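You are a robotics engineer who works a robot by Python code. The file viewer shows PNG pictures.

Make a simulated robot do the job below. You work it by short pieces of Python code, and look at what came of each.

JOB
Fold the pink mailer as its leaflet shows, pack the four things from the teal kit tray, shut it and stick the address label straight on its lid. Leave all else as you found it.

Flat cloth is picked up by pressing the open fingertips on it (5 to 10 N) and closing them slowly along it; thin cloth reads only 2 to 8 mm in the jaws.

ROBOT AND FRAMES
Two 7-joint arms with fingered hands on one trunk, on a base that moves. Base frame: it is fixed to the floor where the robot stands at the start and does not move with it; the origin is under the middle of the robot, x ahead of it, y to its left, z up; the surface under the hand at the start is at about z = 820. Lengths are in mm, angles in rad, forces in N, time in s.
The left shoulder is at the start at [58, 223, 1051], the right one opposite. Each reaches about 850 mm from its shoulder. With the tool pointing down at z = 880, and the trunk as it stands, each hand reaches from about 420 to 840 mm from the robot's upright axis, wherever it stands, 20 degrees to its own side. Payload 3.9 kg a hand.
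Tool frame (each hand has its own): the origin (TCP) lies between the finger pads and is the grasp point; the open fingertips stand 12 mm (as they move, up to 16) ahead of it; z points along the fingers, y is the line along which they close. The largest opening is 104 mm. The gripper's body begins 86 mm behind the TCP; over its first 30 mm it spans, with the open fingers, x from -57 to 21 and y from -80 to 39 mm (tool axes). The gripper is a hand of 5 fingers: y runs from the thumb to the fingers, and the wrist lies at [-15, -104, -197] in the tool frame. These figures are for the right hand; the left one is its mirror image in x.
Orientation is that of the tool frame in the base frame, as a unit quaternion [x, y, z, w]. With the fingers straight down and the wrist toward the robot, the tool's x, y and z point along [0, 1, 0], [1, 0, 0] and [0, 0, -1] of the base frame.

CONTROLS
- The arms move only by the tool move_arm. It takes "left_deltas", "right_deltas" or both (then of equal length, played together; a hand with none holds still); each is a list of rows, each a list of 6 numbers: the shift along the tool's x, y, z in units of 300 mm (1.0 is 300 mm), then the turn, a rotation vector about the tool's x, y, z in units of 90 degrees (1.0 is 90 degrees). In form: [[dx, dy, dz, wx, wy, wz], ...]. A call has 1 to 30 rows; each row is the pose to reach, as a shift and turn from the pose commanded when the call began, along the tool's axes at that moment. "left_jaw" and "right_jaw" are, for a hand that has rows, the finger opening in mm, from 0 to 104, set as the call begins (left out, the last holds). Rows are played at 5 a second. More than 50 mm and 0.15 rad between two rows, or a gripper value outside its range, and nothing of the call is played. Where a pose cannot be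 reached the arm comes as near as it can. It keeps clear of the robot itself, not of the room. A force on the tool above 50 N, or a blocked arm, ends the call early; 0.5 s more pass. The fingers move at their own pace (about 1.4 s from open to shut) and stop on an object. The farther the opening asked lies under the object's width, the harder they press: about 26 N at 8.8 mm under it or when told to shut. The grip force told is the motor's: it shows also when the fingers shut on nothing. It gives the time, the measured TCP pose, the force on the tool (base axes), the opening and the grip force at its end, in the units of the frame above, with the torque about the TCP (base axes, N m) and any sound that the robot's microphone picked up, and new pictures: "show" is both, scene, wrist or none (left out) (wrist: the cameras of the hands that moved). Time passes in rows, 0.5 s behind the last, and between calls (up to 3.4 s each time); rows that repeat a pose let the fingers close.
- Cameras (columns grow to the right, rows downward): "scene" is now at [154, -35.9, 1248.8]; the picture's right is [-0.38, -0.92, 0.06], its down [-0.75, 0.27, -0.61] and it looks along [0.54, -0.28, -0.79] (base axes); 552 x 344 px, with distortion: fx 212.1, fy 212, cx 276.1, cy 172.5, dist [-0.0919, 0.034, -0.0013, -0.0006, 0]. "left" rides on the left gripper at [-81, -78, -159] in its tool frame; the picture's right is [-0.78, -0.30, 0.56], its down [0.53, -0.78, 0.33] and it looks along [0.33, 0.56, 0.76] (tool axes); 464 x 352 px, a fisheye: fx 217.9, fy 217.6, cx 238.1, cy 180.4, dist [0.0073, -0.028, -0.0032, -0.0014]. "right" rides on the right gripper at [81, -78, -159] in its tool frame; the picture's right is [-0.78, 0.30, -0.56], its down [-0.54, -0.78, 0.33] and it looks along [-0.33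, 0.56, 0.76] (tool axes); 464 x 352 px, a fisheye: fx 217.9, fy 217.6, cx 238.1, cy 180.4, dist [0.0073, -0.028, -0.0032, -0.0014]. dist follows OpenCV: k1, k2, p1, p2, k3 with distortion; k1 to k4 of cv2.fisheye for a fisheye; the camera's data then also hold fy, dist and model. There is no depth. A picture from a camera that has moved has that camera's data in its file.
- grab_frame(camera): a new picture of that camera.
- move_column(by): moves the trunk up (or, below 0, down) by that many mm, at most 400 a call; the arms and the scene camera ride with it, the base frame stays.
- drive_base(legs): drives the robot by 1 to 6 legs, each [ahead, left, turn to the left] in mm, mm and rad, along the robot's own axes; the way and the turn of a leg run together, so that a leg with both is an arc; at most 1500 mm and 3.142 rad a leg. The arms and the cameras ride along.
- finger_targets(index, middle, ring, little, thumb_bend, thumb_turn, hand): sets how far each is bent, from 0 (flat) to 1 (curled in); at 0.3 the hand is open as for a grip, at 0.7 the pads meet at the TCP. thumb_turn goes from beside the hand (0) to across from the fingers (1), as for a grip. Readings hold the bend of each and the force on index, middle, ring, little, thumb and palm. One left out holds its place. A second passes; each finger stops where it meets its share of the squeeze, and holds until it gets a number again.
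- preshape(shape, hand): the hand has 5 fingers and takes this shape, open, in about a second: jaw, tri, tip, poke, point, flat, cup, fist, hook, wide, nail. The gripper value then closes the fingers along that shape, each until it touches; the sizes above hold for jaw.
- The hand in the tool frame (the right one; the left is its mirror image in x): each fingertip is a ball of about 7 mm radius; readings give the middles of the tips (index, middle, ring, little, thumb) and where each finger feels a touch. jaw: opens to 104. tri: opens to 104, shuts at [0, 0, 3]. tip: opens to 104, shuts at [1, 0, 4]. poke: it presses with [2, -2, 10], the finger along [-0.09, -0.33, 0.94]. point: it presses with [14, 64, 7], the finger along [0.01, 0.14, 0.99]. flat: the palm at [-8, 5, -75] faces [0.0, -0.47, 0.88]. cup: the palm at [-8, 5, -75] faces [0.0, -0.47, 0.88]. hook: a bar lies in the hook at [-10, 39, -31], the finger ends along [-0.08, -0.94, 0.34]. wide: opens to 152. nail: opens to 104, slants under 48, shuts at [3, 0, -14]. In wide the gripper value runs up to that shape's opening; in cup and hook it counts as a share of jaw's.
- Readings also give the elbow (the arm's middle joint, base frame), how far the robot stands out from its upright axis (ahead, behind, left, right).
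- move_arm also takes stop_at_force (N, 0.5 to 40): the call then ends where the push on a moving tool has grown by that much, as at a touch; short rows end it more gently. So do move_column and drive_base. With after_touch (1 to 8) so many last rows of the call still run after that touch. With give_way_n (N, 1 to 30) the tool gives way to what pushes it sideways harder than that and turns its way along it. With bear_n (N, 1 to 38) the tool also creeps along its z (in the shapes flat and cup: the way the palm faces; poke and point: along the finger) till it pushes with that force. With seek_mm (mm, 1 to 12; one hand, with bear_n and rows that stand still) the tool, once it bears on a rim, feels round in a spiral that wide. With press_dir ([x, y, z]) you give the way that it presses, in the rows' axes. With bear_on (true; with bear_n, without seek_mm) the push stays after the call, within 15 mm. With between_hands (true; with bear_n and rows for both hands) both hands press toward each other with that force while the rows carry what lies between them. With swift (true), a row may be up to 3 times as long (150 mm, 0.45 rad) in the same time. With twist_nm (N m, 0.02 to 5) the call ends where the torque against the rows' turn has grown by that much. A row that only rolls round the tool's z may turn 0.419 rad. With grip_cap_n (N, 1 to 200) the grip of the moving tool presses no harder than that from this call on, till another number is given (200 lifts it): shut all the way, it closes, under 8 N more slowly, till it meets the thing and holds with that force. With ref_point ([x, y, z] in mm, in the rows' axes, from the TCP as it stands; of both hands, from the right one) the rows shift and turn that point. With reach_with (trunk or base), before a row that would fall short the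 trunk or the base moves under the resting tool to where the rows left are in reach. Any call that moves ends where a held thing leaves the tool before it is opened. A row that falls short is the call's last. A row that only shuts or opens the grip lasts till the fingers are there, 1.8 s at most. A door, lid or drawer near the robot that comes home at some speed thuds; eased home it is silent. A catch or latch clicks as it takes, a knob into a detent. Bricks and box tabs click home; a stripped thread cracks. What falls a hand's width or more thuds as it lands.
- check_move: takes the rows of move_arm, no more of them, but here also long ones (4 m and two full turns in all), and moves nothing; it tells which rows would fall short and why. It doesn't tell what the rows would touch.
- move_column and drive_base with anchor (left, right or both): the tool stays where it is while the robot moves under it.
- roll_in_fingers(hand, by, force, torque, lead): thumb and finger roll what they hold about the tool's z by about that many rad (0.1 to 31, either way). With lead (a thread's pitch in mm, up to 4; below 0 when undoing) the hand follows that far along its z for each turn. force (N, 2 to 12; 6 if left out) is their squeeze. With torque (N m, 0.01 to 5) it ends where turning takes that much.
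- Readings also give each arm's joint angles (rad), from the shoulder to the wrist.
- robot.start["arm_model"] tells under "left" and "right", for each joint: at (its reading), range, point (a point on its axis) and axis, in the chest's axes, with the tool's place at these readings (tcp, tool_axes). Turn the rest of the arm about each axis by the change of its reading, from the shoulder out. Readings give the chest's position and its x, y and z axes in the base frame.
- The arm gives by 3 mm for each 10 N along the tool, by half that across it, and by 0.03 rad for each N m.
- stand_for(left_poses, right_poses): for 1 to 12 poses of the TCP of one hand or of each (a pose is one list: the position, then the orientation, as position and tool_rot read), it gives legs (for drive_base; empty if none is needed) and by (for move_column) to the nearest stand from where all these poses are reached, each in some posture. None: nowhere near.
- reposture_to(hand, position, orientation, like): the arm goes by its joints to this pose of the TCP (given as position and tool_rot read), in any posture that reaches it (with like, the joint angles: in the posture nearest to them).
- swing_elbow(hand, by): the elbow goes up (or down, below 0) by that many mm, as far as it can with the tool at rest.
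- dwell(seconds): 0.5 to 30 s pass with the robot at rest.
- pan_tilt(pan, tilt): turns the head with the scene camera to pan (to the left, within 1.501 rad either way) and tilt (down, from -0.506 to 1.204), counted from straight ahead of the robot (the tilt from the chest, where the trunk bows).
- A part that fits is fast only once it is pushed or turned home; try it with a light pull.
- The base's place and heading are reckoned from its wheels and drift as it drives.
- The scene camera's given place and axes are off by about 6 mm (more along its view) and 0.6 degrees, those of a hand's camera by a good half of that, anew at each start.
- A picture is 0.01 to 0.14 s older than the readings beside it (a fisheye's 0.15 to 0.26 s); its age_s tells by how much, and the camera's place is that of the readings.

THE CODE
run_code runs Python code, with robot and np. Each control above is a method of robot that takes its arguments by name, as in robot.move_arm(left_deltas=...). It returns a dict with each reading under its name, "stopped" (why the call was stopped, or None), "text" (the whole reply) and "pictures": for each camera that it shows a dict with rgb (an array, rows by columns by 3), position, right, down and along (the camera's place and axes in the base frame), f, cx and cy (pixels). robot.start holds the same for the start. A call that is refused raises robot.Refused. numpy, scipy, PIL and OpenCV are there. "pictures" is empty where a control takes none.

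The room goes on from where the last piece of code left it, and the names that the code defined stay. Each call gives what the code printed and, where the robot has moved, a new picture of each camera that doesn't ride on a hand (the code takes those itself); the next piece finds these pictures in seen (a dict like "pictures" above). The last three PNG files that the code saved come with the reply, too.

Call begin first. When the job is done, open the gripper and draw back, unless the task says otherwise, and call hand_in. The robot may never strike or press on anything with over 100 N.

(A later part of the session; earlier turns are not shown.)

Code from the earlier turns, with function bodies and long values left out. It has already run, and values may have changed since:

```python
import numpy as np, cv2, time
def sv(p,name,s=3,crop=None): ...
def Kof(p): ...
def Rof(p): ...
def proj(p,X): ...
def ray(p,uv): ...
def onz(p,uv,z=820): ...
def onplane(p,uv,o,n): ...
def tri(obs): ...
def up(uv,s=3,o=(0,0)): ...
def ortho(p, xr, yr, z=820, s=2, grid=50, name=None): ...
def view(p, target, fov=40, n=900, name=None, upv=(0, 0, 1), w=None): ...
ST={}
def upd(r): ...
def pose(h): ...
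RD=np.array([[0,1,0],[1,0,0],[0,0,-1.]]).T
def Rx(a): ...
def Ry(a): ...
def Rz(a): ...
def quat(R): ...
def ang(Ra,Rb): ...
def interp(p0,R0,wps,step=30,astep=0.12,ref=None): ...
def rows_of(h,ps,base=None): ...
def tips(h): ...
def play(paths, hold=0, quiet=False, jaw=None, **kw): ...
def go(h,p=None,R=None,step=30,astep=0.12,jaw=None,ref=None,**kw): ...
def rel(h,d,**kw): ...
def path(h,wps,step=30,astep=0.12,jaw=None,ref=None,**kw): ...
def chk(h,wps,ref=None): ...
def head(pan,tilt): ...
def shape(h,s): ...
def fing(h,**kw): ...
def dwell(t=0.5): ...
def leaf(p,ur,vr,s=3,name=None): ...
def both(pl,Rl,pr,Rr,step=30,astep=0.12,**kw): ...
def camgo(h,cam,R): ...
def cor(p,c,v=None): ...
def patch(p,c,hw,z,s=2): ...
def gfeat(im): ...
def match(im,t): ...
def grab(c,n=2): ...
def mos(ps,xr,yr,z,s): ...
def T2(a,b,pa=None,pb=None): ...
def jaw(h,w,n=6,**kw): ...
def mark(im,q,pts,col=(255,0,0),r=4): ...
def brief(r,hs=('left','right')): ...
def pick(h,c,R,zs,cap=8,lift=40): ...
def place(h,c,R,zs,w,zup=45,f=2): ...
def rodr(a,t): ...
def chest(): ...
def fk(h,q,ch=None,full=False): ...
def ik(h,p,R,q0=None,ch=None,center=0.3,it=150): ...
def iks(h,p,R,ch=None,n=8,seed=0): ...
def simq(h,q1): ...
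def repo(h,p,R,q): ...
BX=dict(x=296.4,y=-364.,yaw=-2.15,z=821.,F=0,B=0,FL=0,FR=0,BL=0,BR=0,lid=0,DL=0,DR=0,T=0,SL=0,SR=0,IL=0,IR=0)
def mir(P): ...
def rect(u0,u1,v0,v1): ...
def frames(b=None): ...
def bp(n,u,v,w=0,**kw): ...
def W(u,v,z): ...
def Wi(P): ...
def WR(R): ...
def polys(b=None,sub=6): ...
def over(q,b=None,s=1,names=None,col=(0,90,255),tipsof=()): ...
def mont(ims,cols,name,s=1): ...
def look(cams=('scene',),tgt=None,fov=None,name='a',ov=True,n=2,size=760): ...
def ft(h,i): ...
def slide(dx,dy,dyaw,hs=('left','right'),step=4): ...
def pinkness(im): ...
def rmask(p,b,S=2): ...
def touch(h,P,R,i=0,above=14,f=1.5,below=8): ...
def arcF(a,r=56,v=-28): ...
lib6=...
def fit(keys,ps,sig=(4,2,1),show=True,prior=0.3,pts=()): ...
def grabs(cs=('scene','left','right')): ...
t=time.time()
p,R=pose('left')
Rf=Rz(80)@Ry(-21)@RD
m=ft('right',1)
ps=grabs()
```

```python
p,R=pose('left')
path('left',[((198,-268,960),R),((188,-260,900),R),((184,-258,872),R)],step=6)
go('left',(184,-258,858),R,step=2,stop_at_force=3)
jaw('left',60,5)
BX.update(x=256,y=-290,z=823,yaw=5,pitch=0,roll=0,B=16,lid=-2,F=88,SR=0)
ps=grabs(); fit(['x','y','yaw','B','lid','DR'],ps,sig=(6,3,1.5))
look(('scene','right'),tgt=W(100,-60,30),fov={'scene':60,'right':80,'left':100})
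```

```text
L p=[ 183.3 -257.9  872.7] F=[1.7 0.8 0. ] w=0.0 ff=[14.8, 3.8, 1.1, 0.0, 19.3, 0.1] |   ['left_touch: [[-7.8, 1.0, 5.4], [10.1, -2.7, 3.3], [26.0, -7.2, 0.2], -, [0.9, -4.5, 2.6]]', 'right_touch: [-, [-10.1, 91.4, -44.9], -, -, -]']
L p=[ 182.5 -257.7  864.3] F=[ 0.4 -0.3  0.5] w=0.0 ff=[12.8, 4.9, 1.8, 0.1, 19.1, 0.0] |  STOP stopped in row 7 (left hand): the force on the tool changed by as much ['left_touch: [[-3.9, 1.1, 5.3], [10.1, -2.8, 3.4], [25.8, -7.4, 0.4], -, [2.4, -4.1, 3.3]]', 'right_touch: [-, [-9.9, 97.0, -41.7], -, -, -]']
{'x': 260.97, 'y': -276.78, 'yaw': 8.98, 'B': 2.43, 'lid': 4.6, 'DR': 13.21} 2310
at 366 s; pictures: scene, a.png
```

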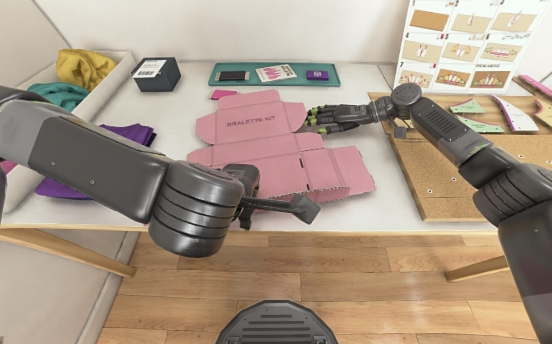

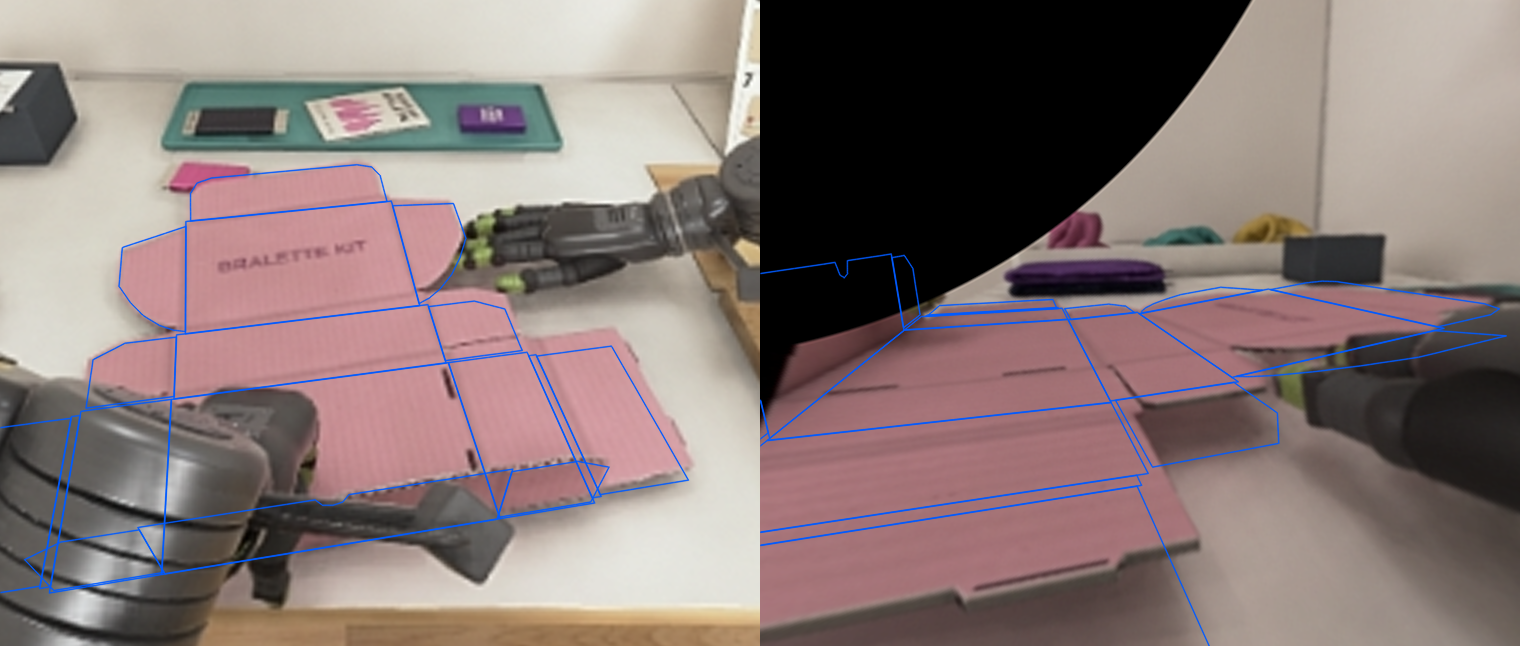

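```python
jaw('left',104,5,grip_cap_n=200)
Rl=Rz(5)@RD
go('left',(178,-288,866),Rl,step=6,quiet=True)
r=go('left',(178,-288,828),Rl,step=2,stop_at_force=5)
r=upd(robot.move_arm(left_deltas=[[0]*6]*8,bear_n=18,bear_on=True)); brief(r); print(tips('left'))
BX.update(B=8,lid=0,DR=10)
ps=grabs(); fit(['x','y','yaw','B','lid','DR'],ps,sig=(6,3,1.5))
look(('scene','right'),tgt=W(100,-60,30),fov={'scene':60,'right':80,'left':100}); print(Wi(tips('right')),Wi(tips('left')))
```

```text
L p=[ 178.7 -287.7  836.1] F=[-0.8 -1.   2.7] w=96.1 ff=[0.1, 2.1, 0.0, 0.0, 0.1, 0.0] |  STOP stopped in row 20 (left hand): the force on the tool changed by as muc ['left_touch: [-, [11.3, 62.2, 11.8], -, -, -]', 'right_touch: [[7.2, 101.0, -24.9], -, -, -, -]']
L p=[ 179.5 -288.1  831.8] F=[-4.2  2.7 20.4] w=96.1 ff=[0.0, 20.9, 0.1, 0.0, 0.0, 0.0] | R p=[ 450.5 -471.2  782.8] F=[ 0.2 -0.9 -0.9] w=0.2 ff=[0.0, 1.5, 0.1, 0.0, 0.1, 0.0] |   ['left_mean force: [-2.4, 1.51, 14.57]', 'left_still pressing with: 18', 'left_touch: [-, [9.8, 62.7, 12.2], -, -, -]', 'right_mean force: [0.11, -1.12, -1.42]', 'right_touch: [-, [-9.5, 106.6, -31.5], -, -, -]']
[[ 238.069 -288.363  831.51 ]
 [ 238.105 -271.486  830.849]
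 [ 235.813 -255.623  834.58 ]
 [ 230.486 -239.513  852.782]
 [ 119.834 -294.179  827.718]]
{'x': 260.03, 'y': -270.52, 'yaw': 10.93, 'B': 8.57, 'lid': -0.03, 'DR': 8.35} 520
[[ 166.552 -153.048   20.181]
 [ 191.849 -150.748   21.095]
 [ 207.179 -168.325   14.654]
 [ 219.383 -197.939   24.616]
 [ 124.897 -184.882   27.213]] [[ -24.946  -13.355   11.51 ]
 [ -21.71     3.209   10.849]
 [ -20.953   19.219   14.58 ]
 [ -23.129   36.047   32.782]
 [-142.138    3.353    7.718]]
at 384 s; pictures: scene, a.png
```

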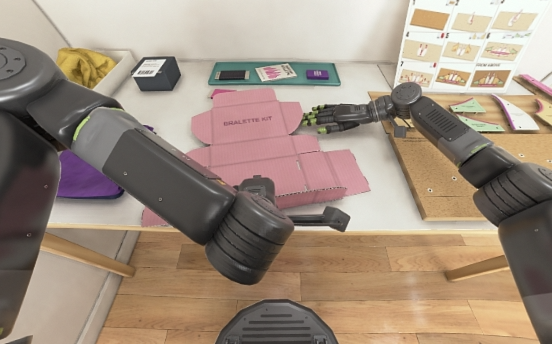

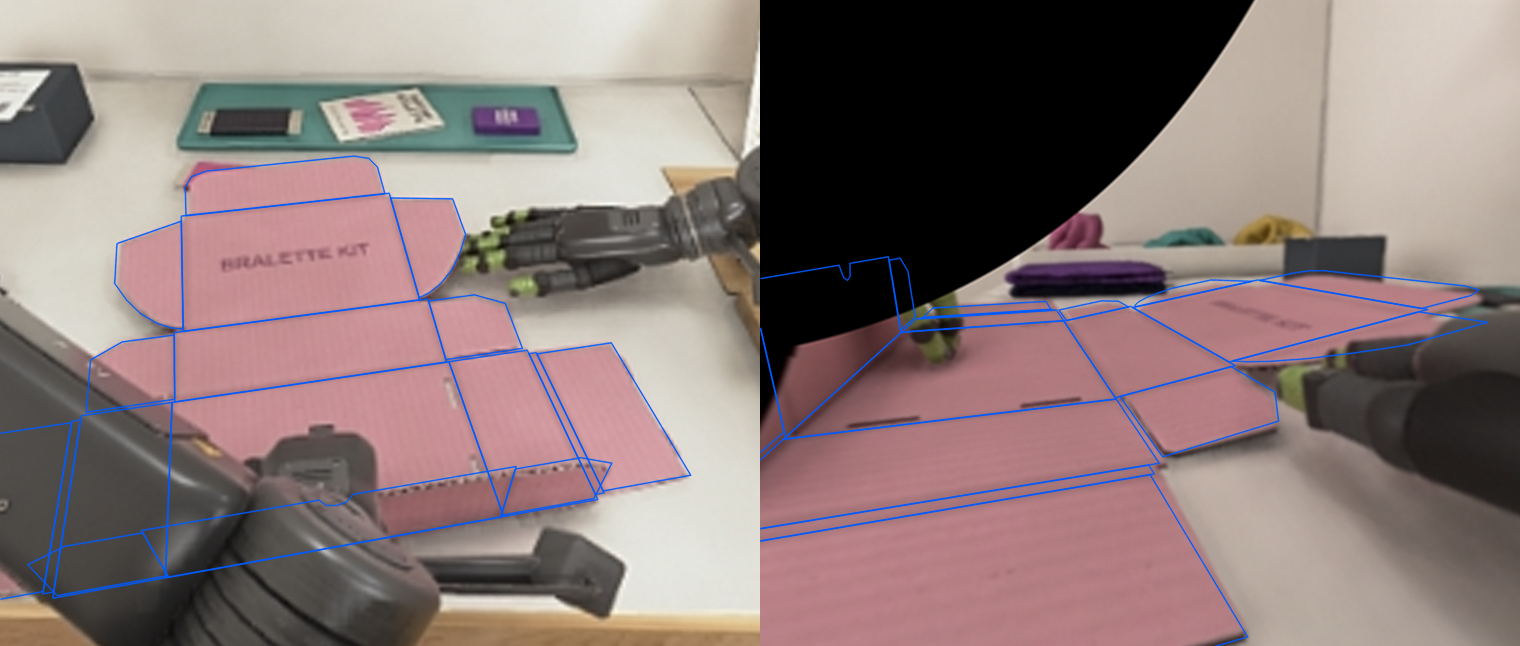

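```python
m=ft('right',1)
Rf=Rz(82)@Ry(-21)@RD
print(chk('right',[(W(200,-135,19),Rf),(W(228,-120,20),Rf),(W(220,-118,60),Rf)],ref=m)[:100])
path('right',[(W(197,-135,19),Rf),(W(215,-122,22),Rf),(W(226,-118,28),Rf),(W(220,-116,58),Rf)],ref=m,step=5)
BX.update(B=22,lid=5,DR=20)
ps=grabs(); fit(['x','y','yaw','B','lid','DR'],ps,sig=(4,1.5))
look(('scene','right'),tgt=W(140,-60,30),fov={'scene':60,'right':80,'left':100}); print(Wi(tips('right')))
```

```text
every row is in reach
right fingertips at the last pose, as now bent (base frame): [[476.0, -353.0, 
R p=[ 476.7 -432.9  818.5] F=[ 0.1 -1.8 -3. ] w=95.9 ff=[3.2, 0.1, 0.0, 0.0, 0.1, 0.0] |   ['left_still pressing with: 18', 'left_touch: [-, [9.1, 61.6, 10.9], -, -, -]', 'right_touch: [[17.1, 93.2, -49.7], -, -, -, -]']
{'x': 261.47, 'y': -270.44, 'yaw': 12.1, 'B': 22.24, 'lid': 11.02, 'DR': 31.31} 829
[[ 193.266 -122.666   63.148]
 [ 216.651 -121.879   48.799]
 [ 234.267 -137.746   49.844]
 [ 246.408 -167.71    60.174]
 [ 151.745 -156.039   62.951]]
at 393 s; pictures: scene, a.png
```

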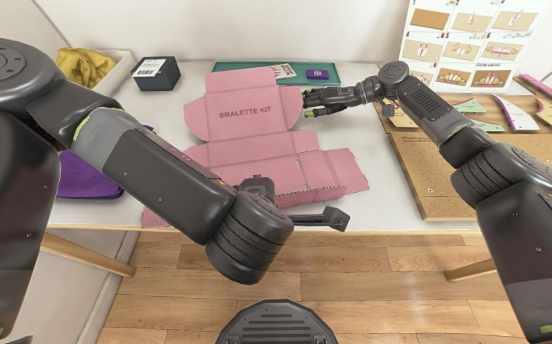

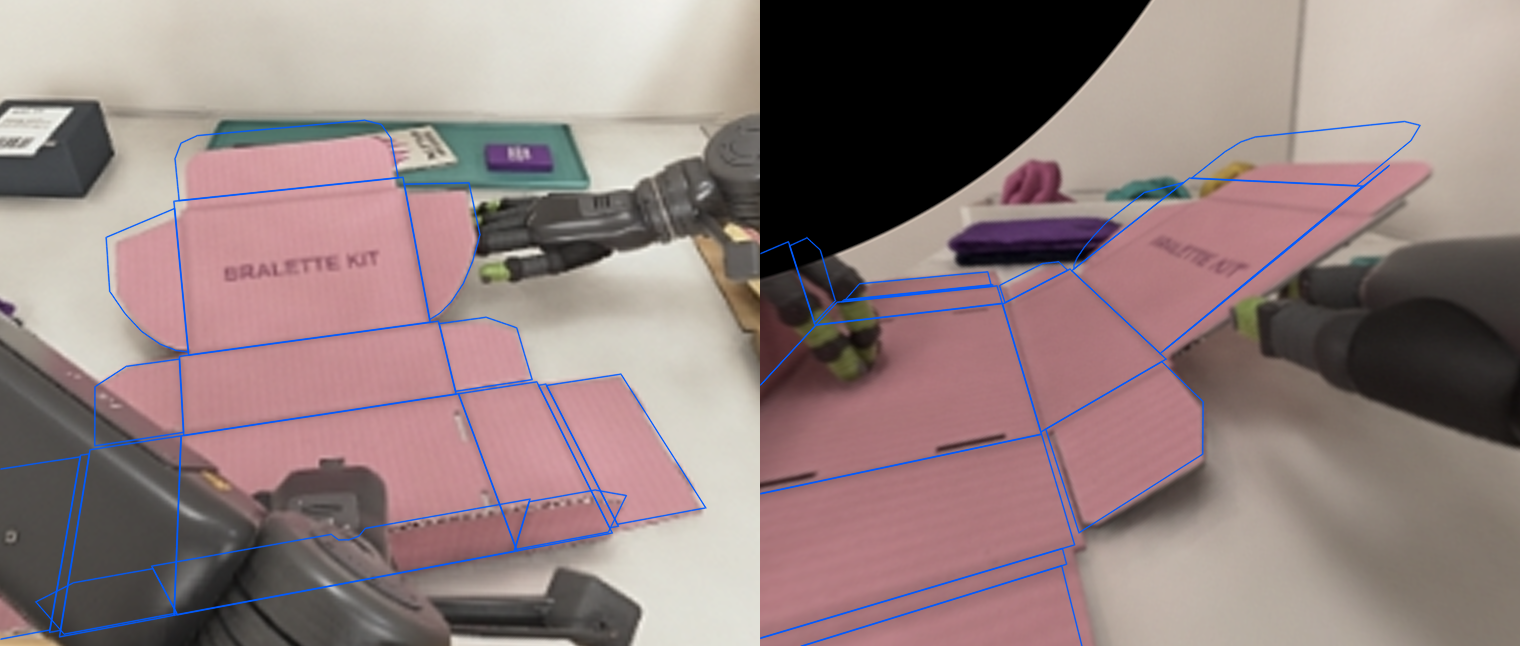

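```python
path('right',[(W(216,-116,76),Rf)],ref=m,step=5)
fing('right',thumb_bend=1.0,thumb_turn=0.86); dwell(1.2); print(ST['right_fingertips'],ST['right_bend'])
path('right',[(W(205,-90,80),Rf)],ref=m,step=5)
BX.update(B=32,lid=8,DR=25,T=-3)
ps=grabs(); fit(['x','y','yaw','B','lid','DR','T'],ps,sig=(4,1.5))
look(('scene','right'),tgt=W(140,-60,60),fov={'scene':60,'right':80,'left':100}); print(Wi(tips('right')))
```

```text
R p=[ 473.9 -427.1  837. ] F=[ 1.2 -1.2 -2.2] w=0.3 ff=[2.6, 0.0, 0.0, 0.0, 0.1, 0.0] |   ['left_still pressing with: 18', 'left_touch: [-, [10.7, 61.9, 11.1], -, -, -]', 'right_touch: [[16.8, 99.1, -29.4], -, -, -, -]']
[[11.8, 97.0, -26.1], [-9.5, 102.8, -15.2], [-32.2, 93.6, -19.8], [-53.2, 76.1, -37.4], [38.0, 41.5, -47.9]] [0.0, 0.01, 0.01, 0.0, 0.95, 0.06]
R p=[ 457.2 -407.9  842.4] F=[ 2.1 -4.3 -1.1] w=50.6 ff=[2.4, 0.0, 0.0, 0.1, 4.3, 0.0] |   ['left_still pressing with: 18', 'left_touch: [-, [10.2, 62.5, 10.7], -, -, -]', 'right_touch: [[15.6, 91.1, -42.0], -, -, -, [39.1, 51.4, -48.7]]']
{'x': 261.16, 'y': -267.86, 'yaw': 12.84, 'B': 36.77, 'lid': 8.95, 'DR': 36.59, 'T': 1.88} 587
[[ 180.179 -100.629   83.922]
 [ 201.166  -99.572   74.462]
 [ 218.372 -116.246   75.937]
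 [ 230.337 -145.99    84.942]
 [ 131.767 -145.511   85.11 ]]
at 404 s; pictures: scene, a.png
```

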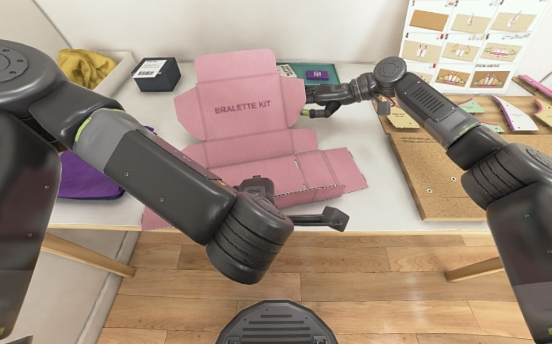

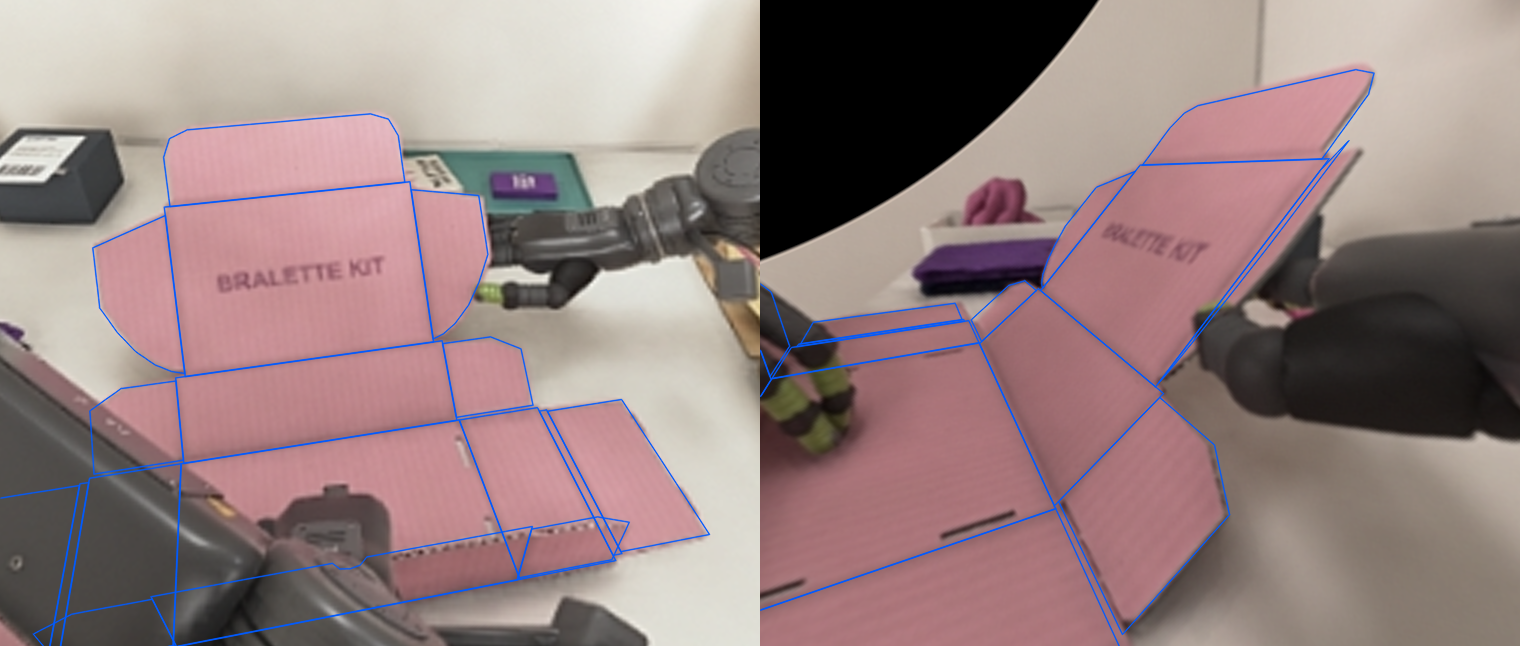

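```python
path('right',[(W(210,-115,80),Rf)],ref=m,step=5)
r=fing('right',thumb_turn=0.9); print(ST['right_fingertips'],ST['right_bend'],ST['right_finger forces'])
dwell(1.0); print(ST['right_fingertips'],ST['right_bend'])
r=fing('right',thumb_turn=0.9,thumb_bend=0.95); print(ST['right_fingertips'],ST['right_bend'])
dwell(1.0); print(ST['right_fingertips'],ST['right_bend'])
look(('scene','right'),tgt=W(140,-60,60),fov={'scene':60,'right':80,'left':100},ov=False); print(Wi(tips('right')))
```

```text
R p=[ 466.  -418.3  842. ] F=[ 1.  -1.7 -1.6] w=49.3 ff=[1.9, 0.0, 0.0, 0.1, 0.1, 0.0] |  STOP stopped in row 4 (right hand): the held thing left the tool; the comma ['left_still pressing with: 18', 'left_touch: [-, [10.4, 62.6, 10.7], -, -, -]', 'right_touch: [[18.1, 70.1, -58.5], -, -, -, -]']
[[12.8, 99.1, -28.0], [-10.1, 104.1, -16.2], [-32.2, 95.0, -20.6], [-53.2, 76.1, -37.4], [37.5, 44.3, -49.0]] [0.0, 0.01, 0.01, 0.0, 1.0, 0.04] [2.0, 0.1, 0.0, 0.0, 0.1, 0.0]
[[12.8, 99.1, -28.0], [-10.1, 104.1, -16.2], [-32.2, 95.0, -20.6], [-53.2, 76.1, -37.4], [37.5, 44.3, -49.0]] [0.0, 0.01, 0.01, 0.0, 1.0, 0.04]
[[12.8, 99.1, -28.0], [-10.1, 104.1, -16.2], [-32.2, 95.0, -20.6], [-53.2, 76.1, -37.4], [43.6, 35.2, -39.0]] [0.0, 0.01, 0.01, 0.0, 0.97, 0.28]
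[[12.8, 99.1, -28.0], [-10.1, 104.1, -16.2], [-32.2, 95.0, -20.6], [-53.2, 76.1, -37.4], [39.4, 33.5, -35.4]] [0.0, 0.01, 0.01, 0.0, 1.0, 0.31]
[[ 183.702 -109.92    83.337]
 [ 208.283 -109.775   74.151]
 [ 225.364 -127.036   75.098]
 [ 236.576 -156.578   84.152]
 [ 136.17  -160.273   66.873]]
at 413 s; pictures: scene, a.png
```

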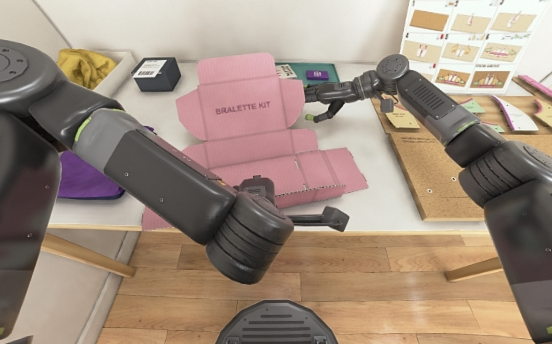

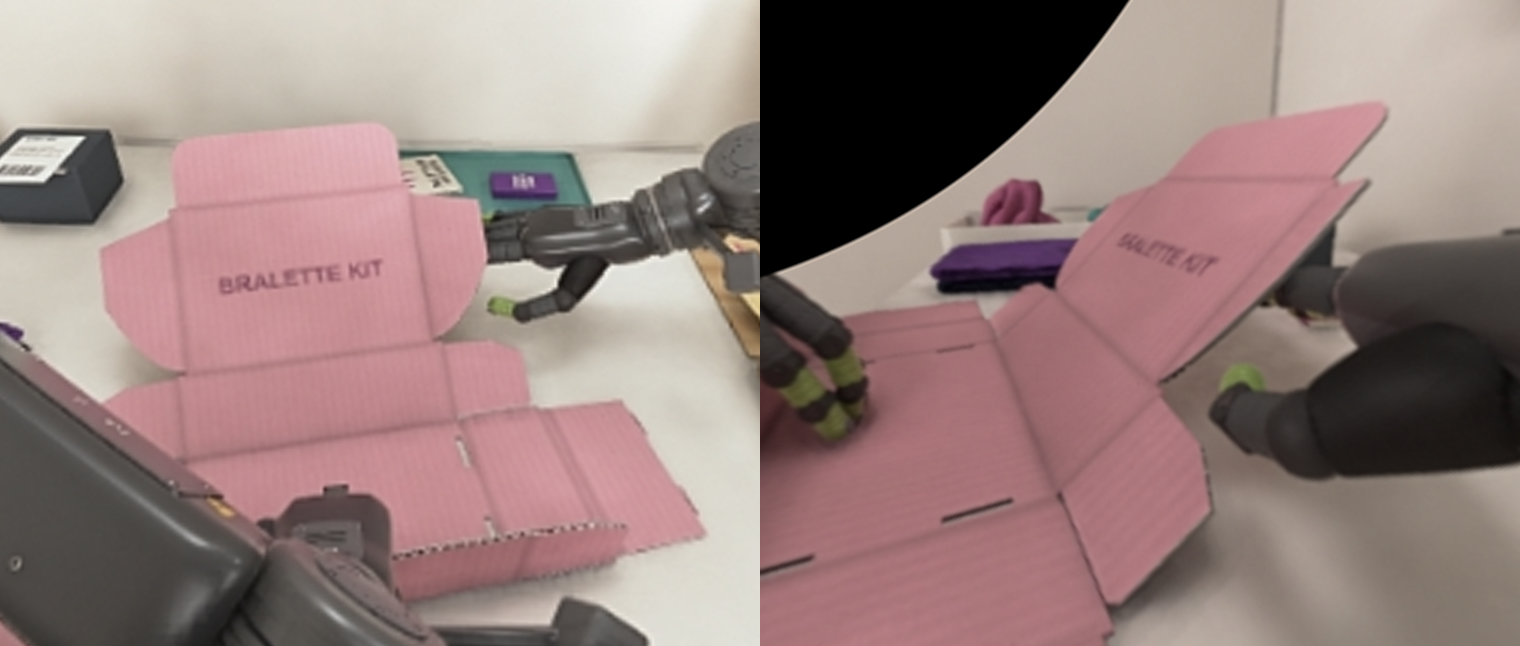

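```python
for i in range(5):
    r=fing('right',thumb_turn=0.9,thumb_bend=0.95); dwell(0.5); print(ST['right_fingertips'][4],ST['right_bend'],ST['right_finger forces'])
    if ST['right_bend'][5]>0.8: break
look(('scene','right'),tgt=W(140,-60,60),fov={'scene':60,'right':80,'left':100},ov=False); print(Wi(tips('right')))
```

```text
[39.3, 32.3, -35.6] [0.0, 0.01, 0.01, 0.0, 1.0, 0.31] [1.6, 0.1, 0.0, 0.1, 0.0, 0.1]
[39.3, 32.3, -35.6] [0.0, 0.01, 0.01, 0.0, 1.0, 0.31] [1.6, 0.0, 0.0, 0.0, 0.0, 0.0]
[38.7, 33.7, -35.1] [0.0, 0.01, 0.01, 0.0, 1.0, 0.31] [1.6, 0.1, 0.1, 0.0, 0.0, 0.0]
[39.0, 34.5, -35.1] [0.0, 0.01, 0.01, 0.0, 1.0, 0.31] [1.6, 0.0, 0.0, 0.0, 0.0, 0.1]
[39.0, 34.5, -35.1] [0.0, 0.01, 0.01, 0.0, 1.0, 0.31] [1.6, 0.0, 0.1, 0.1, 0.0, 0.1]
[[ 183.762 -110.057   83.401]
 [ 208.349 -109.894   74.23 ]
 [ 225.429 -127.156   75.153]
 [ 236.637 -156.716   84.158]
 [ 136.985 -159.549   66.893]]
at 423 s; pictures: scene, a.png
```

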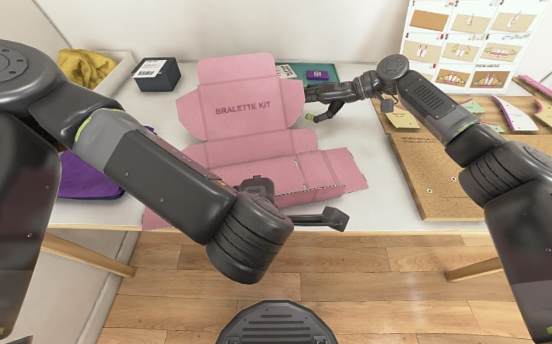

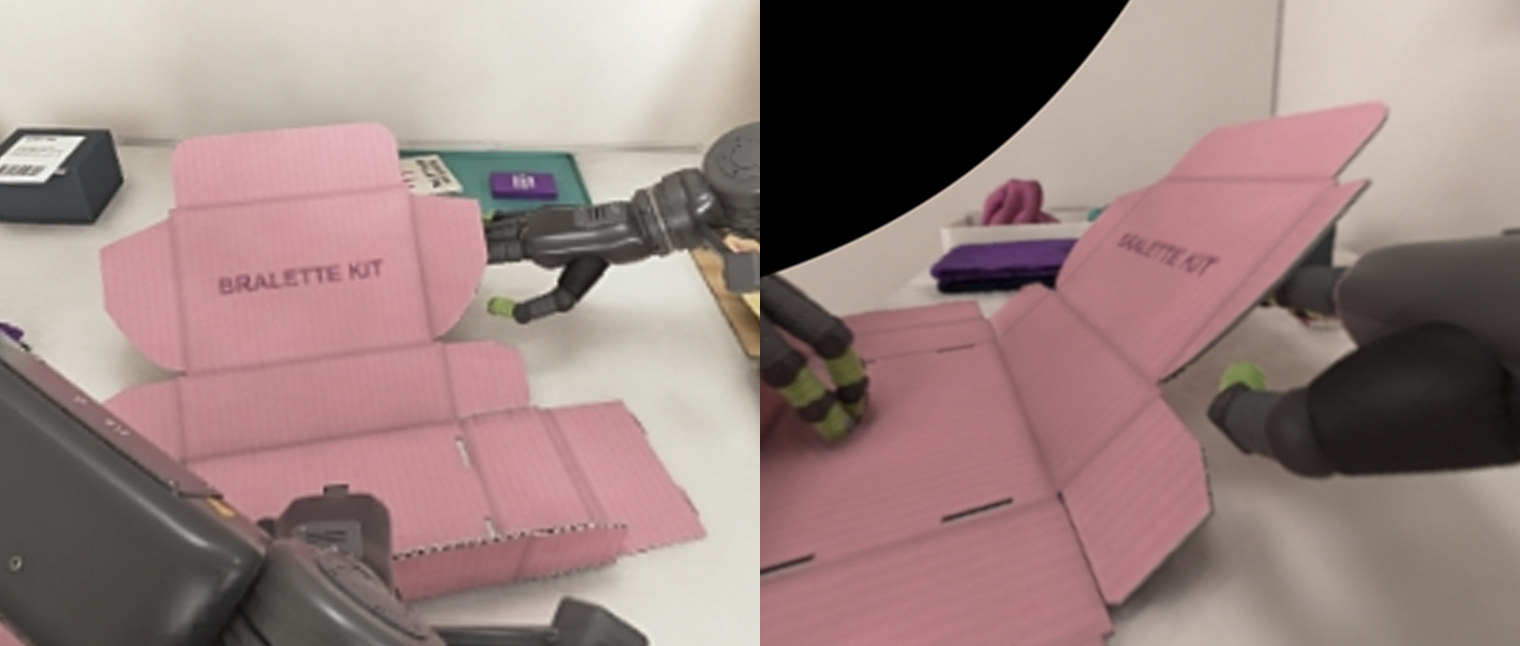

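```python
rel('right',(6,6,12),step=4,quiet=True)
shape('right','point'); dwell(1.0); print(ST['right_fingertips'],ST['right_finger forces']); print(Wi(tips('right')))
BX.update(B=25,lid=5,DR=25)
ps=grabs(); fit(['x','y','yaw','B','lid','DR'],ps,sig=(4,1.5))
look(('scene','right'),tgt=W(140,-60,60),fov={'scene':60,'right':80,'left':100})
```

```text
[[13.5, 57.4, 1.5], [-8.8, -7.6, -57.3], [-24.7, -9.8, -61.7], [-37.0, -9.3, -67.0], [18.3, 31.0, -26.9]] [1.2, 0.0, 0.1, 0.1, 0.0, 0.1]
[[ 179.619 -132.64    53.143]
 [ 171.535 -216.863   85.092]
 [ 185.12  -225.863   88.477]
 [ 196.11  -231.527   93.65 ]
 [ 162.792 -163.448   70.296]]
{'x': 262.13, 'y': -268.96, 'yaw': 12.89, 'B': 31.26, 'lid': 6.29, 'DR': 32.27} 606
at 432 s; pictures: scene, a.png
```

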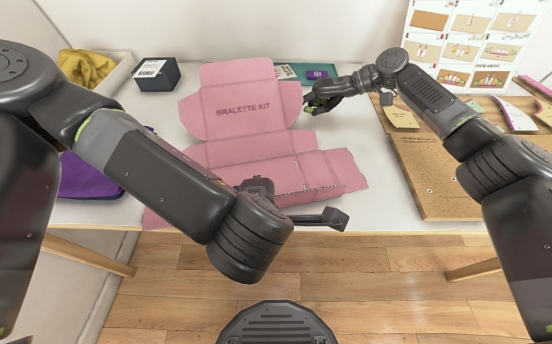

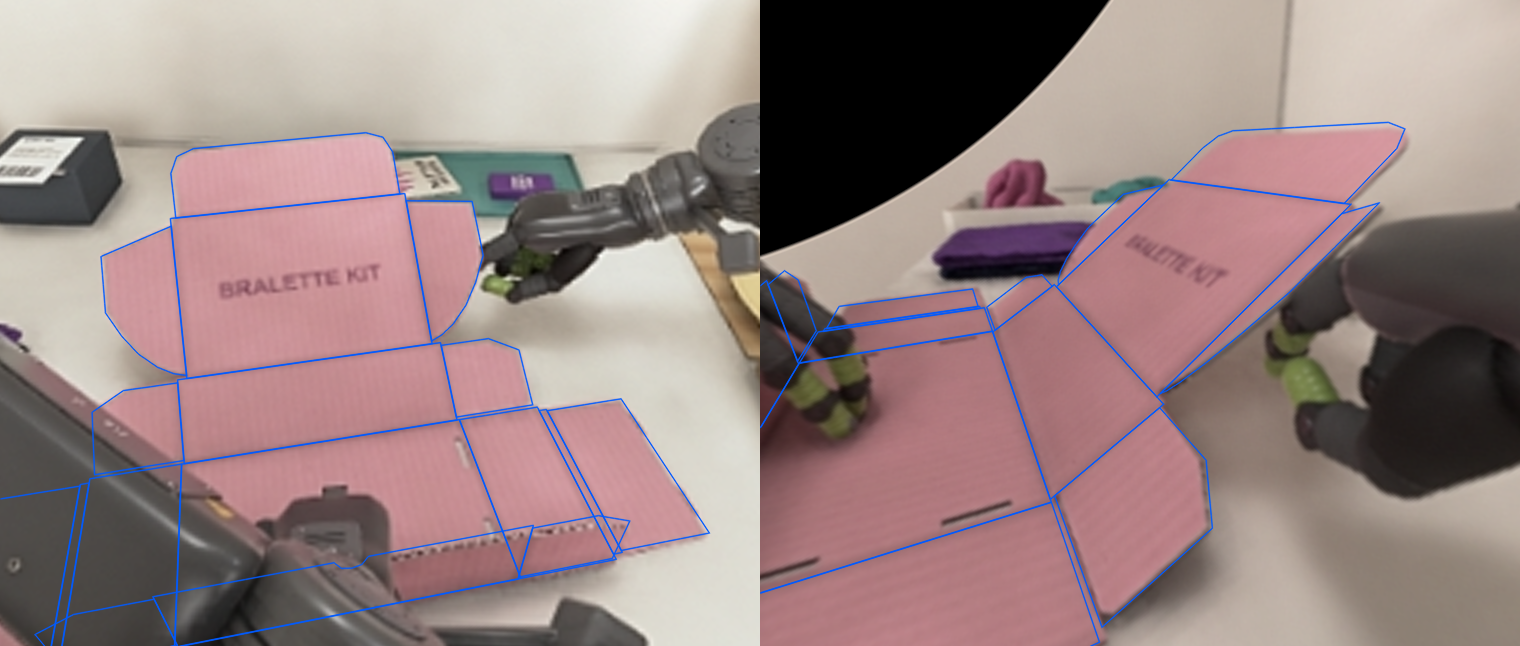

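```python
i0=np.array([14,62,0.])
def Rr_(yaw,pitch,roll=0): return Rz(BX['yaw'])@Ry(roll)@Rz(yaw)@Ry(-pitch)@RD
wp=[(W(176,-112,60),Rr_(73,32)),(W(166,-92,68),Rr_(78,38,5)),(W(148,-80,84),Rr_(86,38,10))]
print(chk('right',wp,ref=i0)[:200])
path('right',wp,ref=i0,step=5,astep=0.05)
BX.update(B=52,lid=8,DR=35)
ps=grabs(); fit(['x','y','yaw','B','lid','DR'],ps,sig=(6,3,1.5))
look(('scene','right'),tgt=W(120,-60,80),fov={'scene':60,'right':80,'left':100}); print(Wi(tips('right')))
```

```text
every row is in reach
right fingertips at the last pose, as now bent (base frame): [[425.0, -312.0, 904.0], [461.0, -398.0, 903.0], [478.0, -400.0, 903.0], [491.0, -401.0, 905.0], [427.0, -354.0, 907.
R p=[ 439.7 -360.3  863.6] F=[ 1.8 -1.  -1.6] w=0.2 ff=[2.2, 0.1, 0.1, 0.1, 0.0, 0.0] |   ['left_still pressing with: 18', 'left_touch: [-, [10.1, 62.1, 10.5], -, -, -]', 'right_touch: [[20.0, 58.1, -31.7], -, -, -, -]']
{'x': 259.7, 'y': -270.22, 'yaw': 13.62, 'B': 49.19, 'lid': 10.0, 'DR': 25.58} 621
[[ 151.988  -79.641   84.364]
 [ 166.125 -172.089   82.17 ]
 [ 181.718 -177.864   81.444]
 [ 194.336 -181.787   83.681]
 [ 143.64  -120.857   86.441]]
at 441 s; pictures: scene, a.png
```

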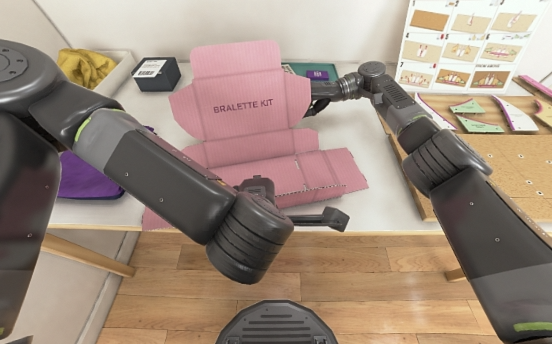

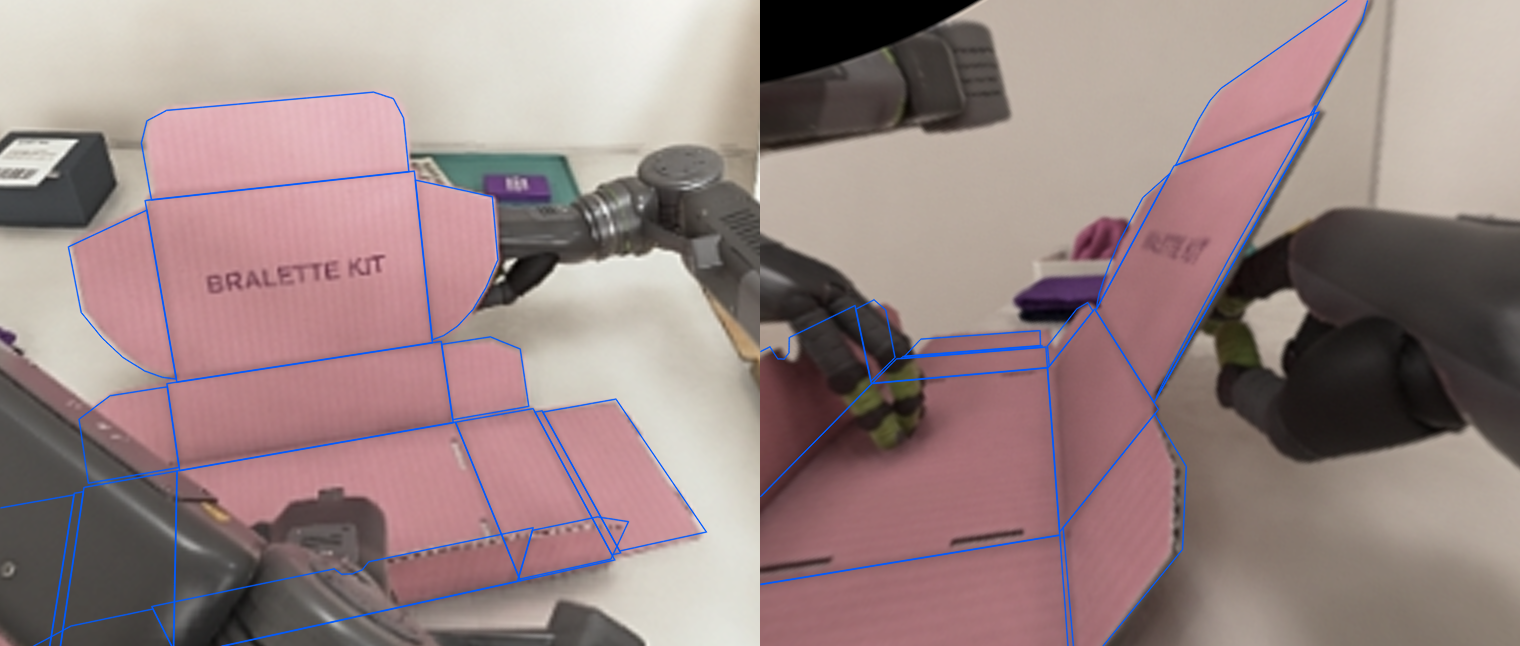

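```python
def lidpt(B,lid,u=170,v=-75): return bp('lid',u,v,-8,B=B,lid=lid)
wp=[(lidpt(60,9,178),Rr_(90,36,8)),(lidpt(72,9,174),Rr_(97,32,4)),(lidpt(84,8,168),Rr_(102,28,0)),(lidpt(95,8,162,-70),Rr_(106,22,-4))]
print(chk('right',wp,ref=i0)[:200])
path('right',wp,ref=i0,step=5,astep=0.05)
BX.update(B=93,lid=8,DR=5)
ps=grabs(); fit(['x','y','yaw','B','lid','DR'],ps,sig=(6,3,1.5))
look(('scene','right'),tgt=W(70,-60,100),fov={'scene':70,'right':80,'left':100}); print(Wi(tips('right')))
```

```text
every row is in reach
right fingertips at the last pose, as now bent (base frame): [[342.0, -322.0, 914.0], [402.0, -385.0, 945.0], [417.0, -381.0, 950.0], [428.0, -376.0, 955.0], [357.0, -358.0, 928.
R p=[ 384.5 -364.8  894.1] F=[1.7 0.8 1. ] w=0.2 ff=[2.4, 0.0, 0.0, 0.0, 0.0, 0.0] |   ['left_still pressing with: 18', 'left_touch: [-, [10.5, 62.7, 11.2], -, -, -]', 'right_touch: [[19.0, 66.9, 6.2], -, -, -, -]']
{'x': 262.55, 'y': -268.13, 'yaw': 12.52, 'B': 101.29, 'lid': 0.8, 'DR': 16.41} 737
[[  66.225  -70.497   95.009]
 [ 111.049 -145.504  125.488]
 [ 127.045 -144.385  129.948]
 [ 138.839 -142.245  135.945]
 [  72.478 -108.306  108.842]]
at 451 s; pictures: scene, a.png
```

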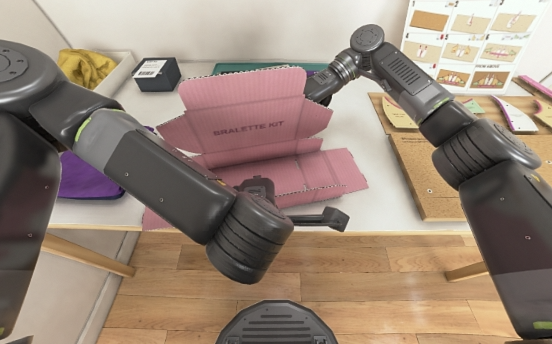

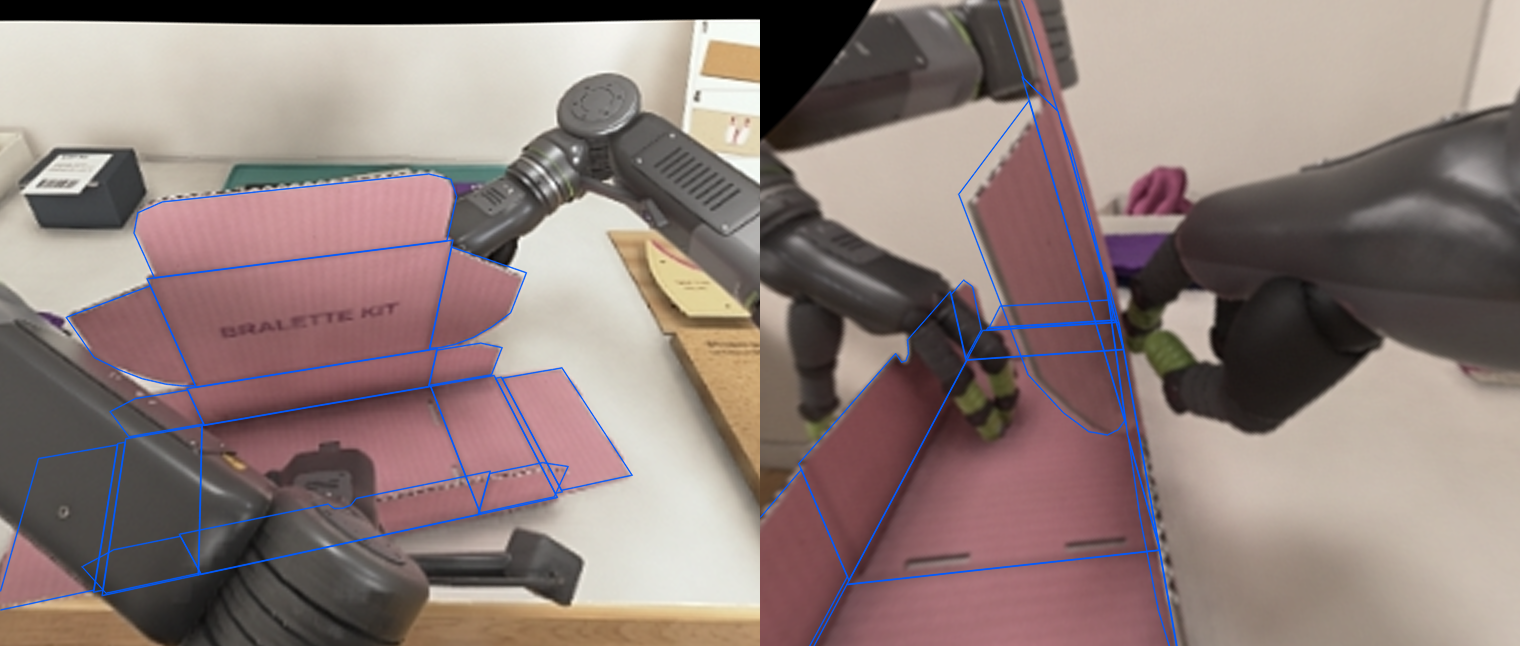

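```python
wp=[(lidpt(106,7,160,-68),Rr_(108,18,-10)),(lidpt(118,7,158,-66),Rr_(110,14,-18))]
print(chk('right',wp,ref=i0)[:100])
path('right',wp,ref=i0,step=4,astep=0.05)
BX.update(B=120,lid=7,DR=10)
ps=grabs(); fit(['B','lid','DR'],ps,sig=(4,1.5))
look(('scene','right'),tgt=W(30,-60,100),fov={'scene':70,'right':80,'left':100},name='b')
path('right',[(lidpt(100,4,160,-68),Rr_(108,18,-10)),(lidpt(85,0,165,-75),Rr_(102,24,0)),(lidpt(65,0,175,-90),Rr_(95,24,0))],ref=i0,step=6,astep=0.06)
BX.update(B=88,lid=0,DR=8)
ps=grabs(); fit(['x','y','yaw','B','lid','DR'],ps,sig=(6,3,1.5))
look(('scene','right'),tgt=W(50,-60,100),fov={'scene':70,'right':80,'left':100})
```

```text
every row is in reach
right fingertips at the last pose, as now bent (base frame): [[311.0, -325.0, 
R p=[ 358.3 -367.9  897.9] F=[ 1.8  0.1 -0.5] w=0.2 ff=[1.8, 0.0, 0.1, 0.0, 0.1, 0.0] |   ['left_still pressing with: 18', 'left_touch: [-, [9.7, 62.1, 10.6], -, -, -]', 'right_touch: [[19.2, 66.8, 5.1], -, -, -, -]']
{'B': 119.12, 'lid': 4.08, 'DR': 23.18} 814
R p=[ 431.5 -377.7  888.6] F=[-0.8  0.2  0.2] w=96.0 ff=[0.0, 0.1, 0.0, 0.0, 0.0, 0.0] |   ['left_still pressing with: 18', 'left_touch: [-, [10.9, 61.9, 11.1], -, -, -]']
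{'x': 262.89, 'y': -267.66, 'yaw': 12.28, 'B': 95.41, 'lid': -4.22, 'DR': 15.62} 667
at 466 s; pictures: scene, b.png, a.png
```

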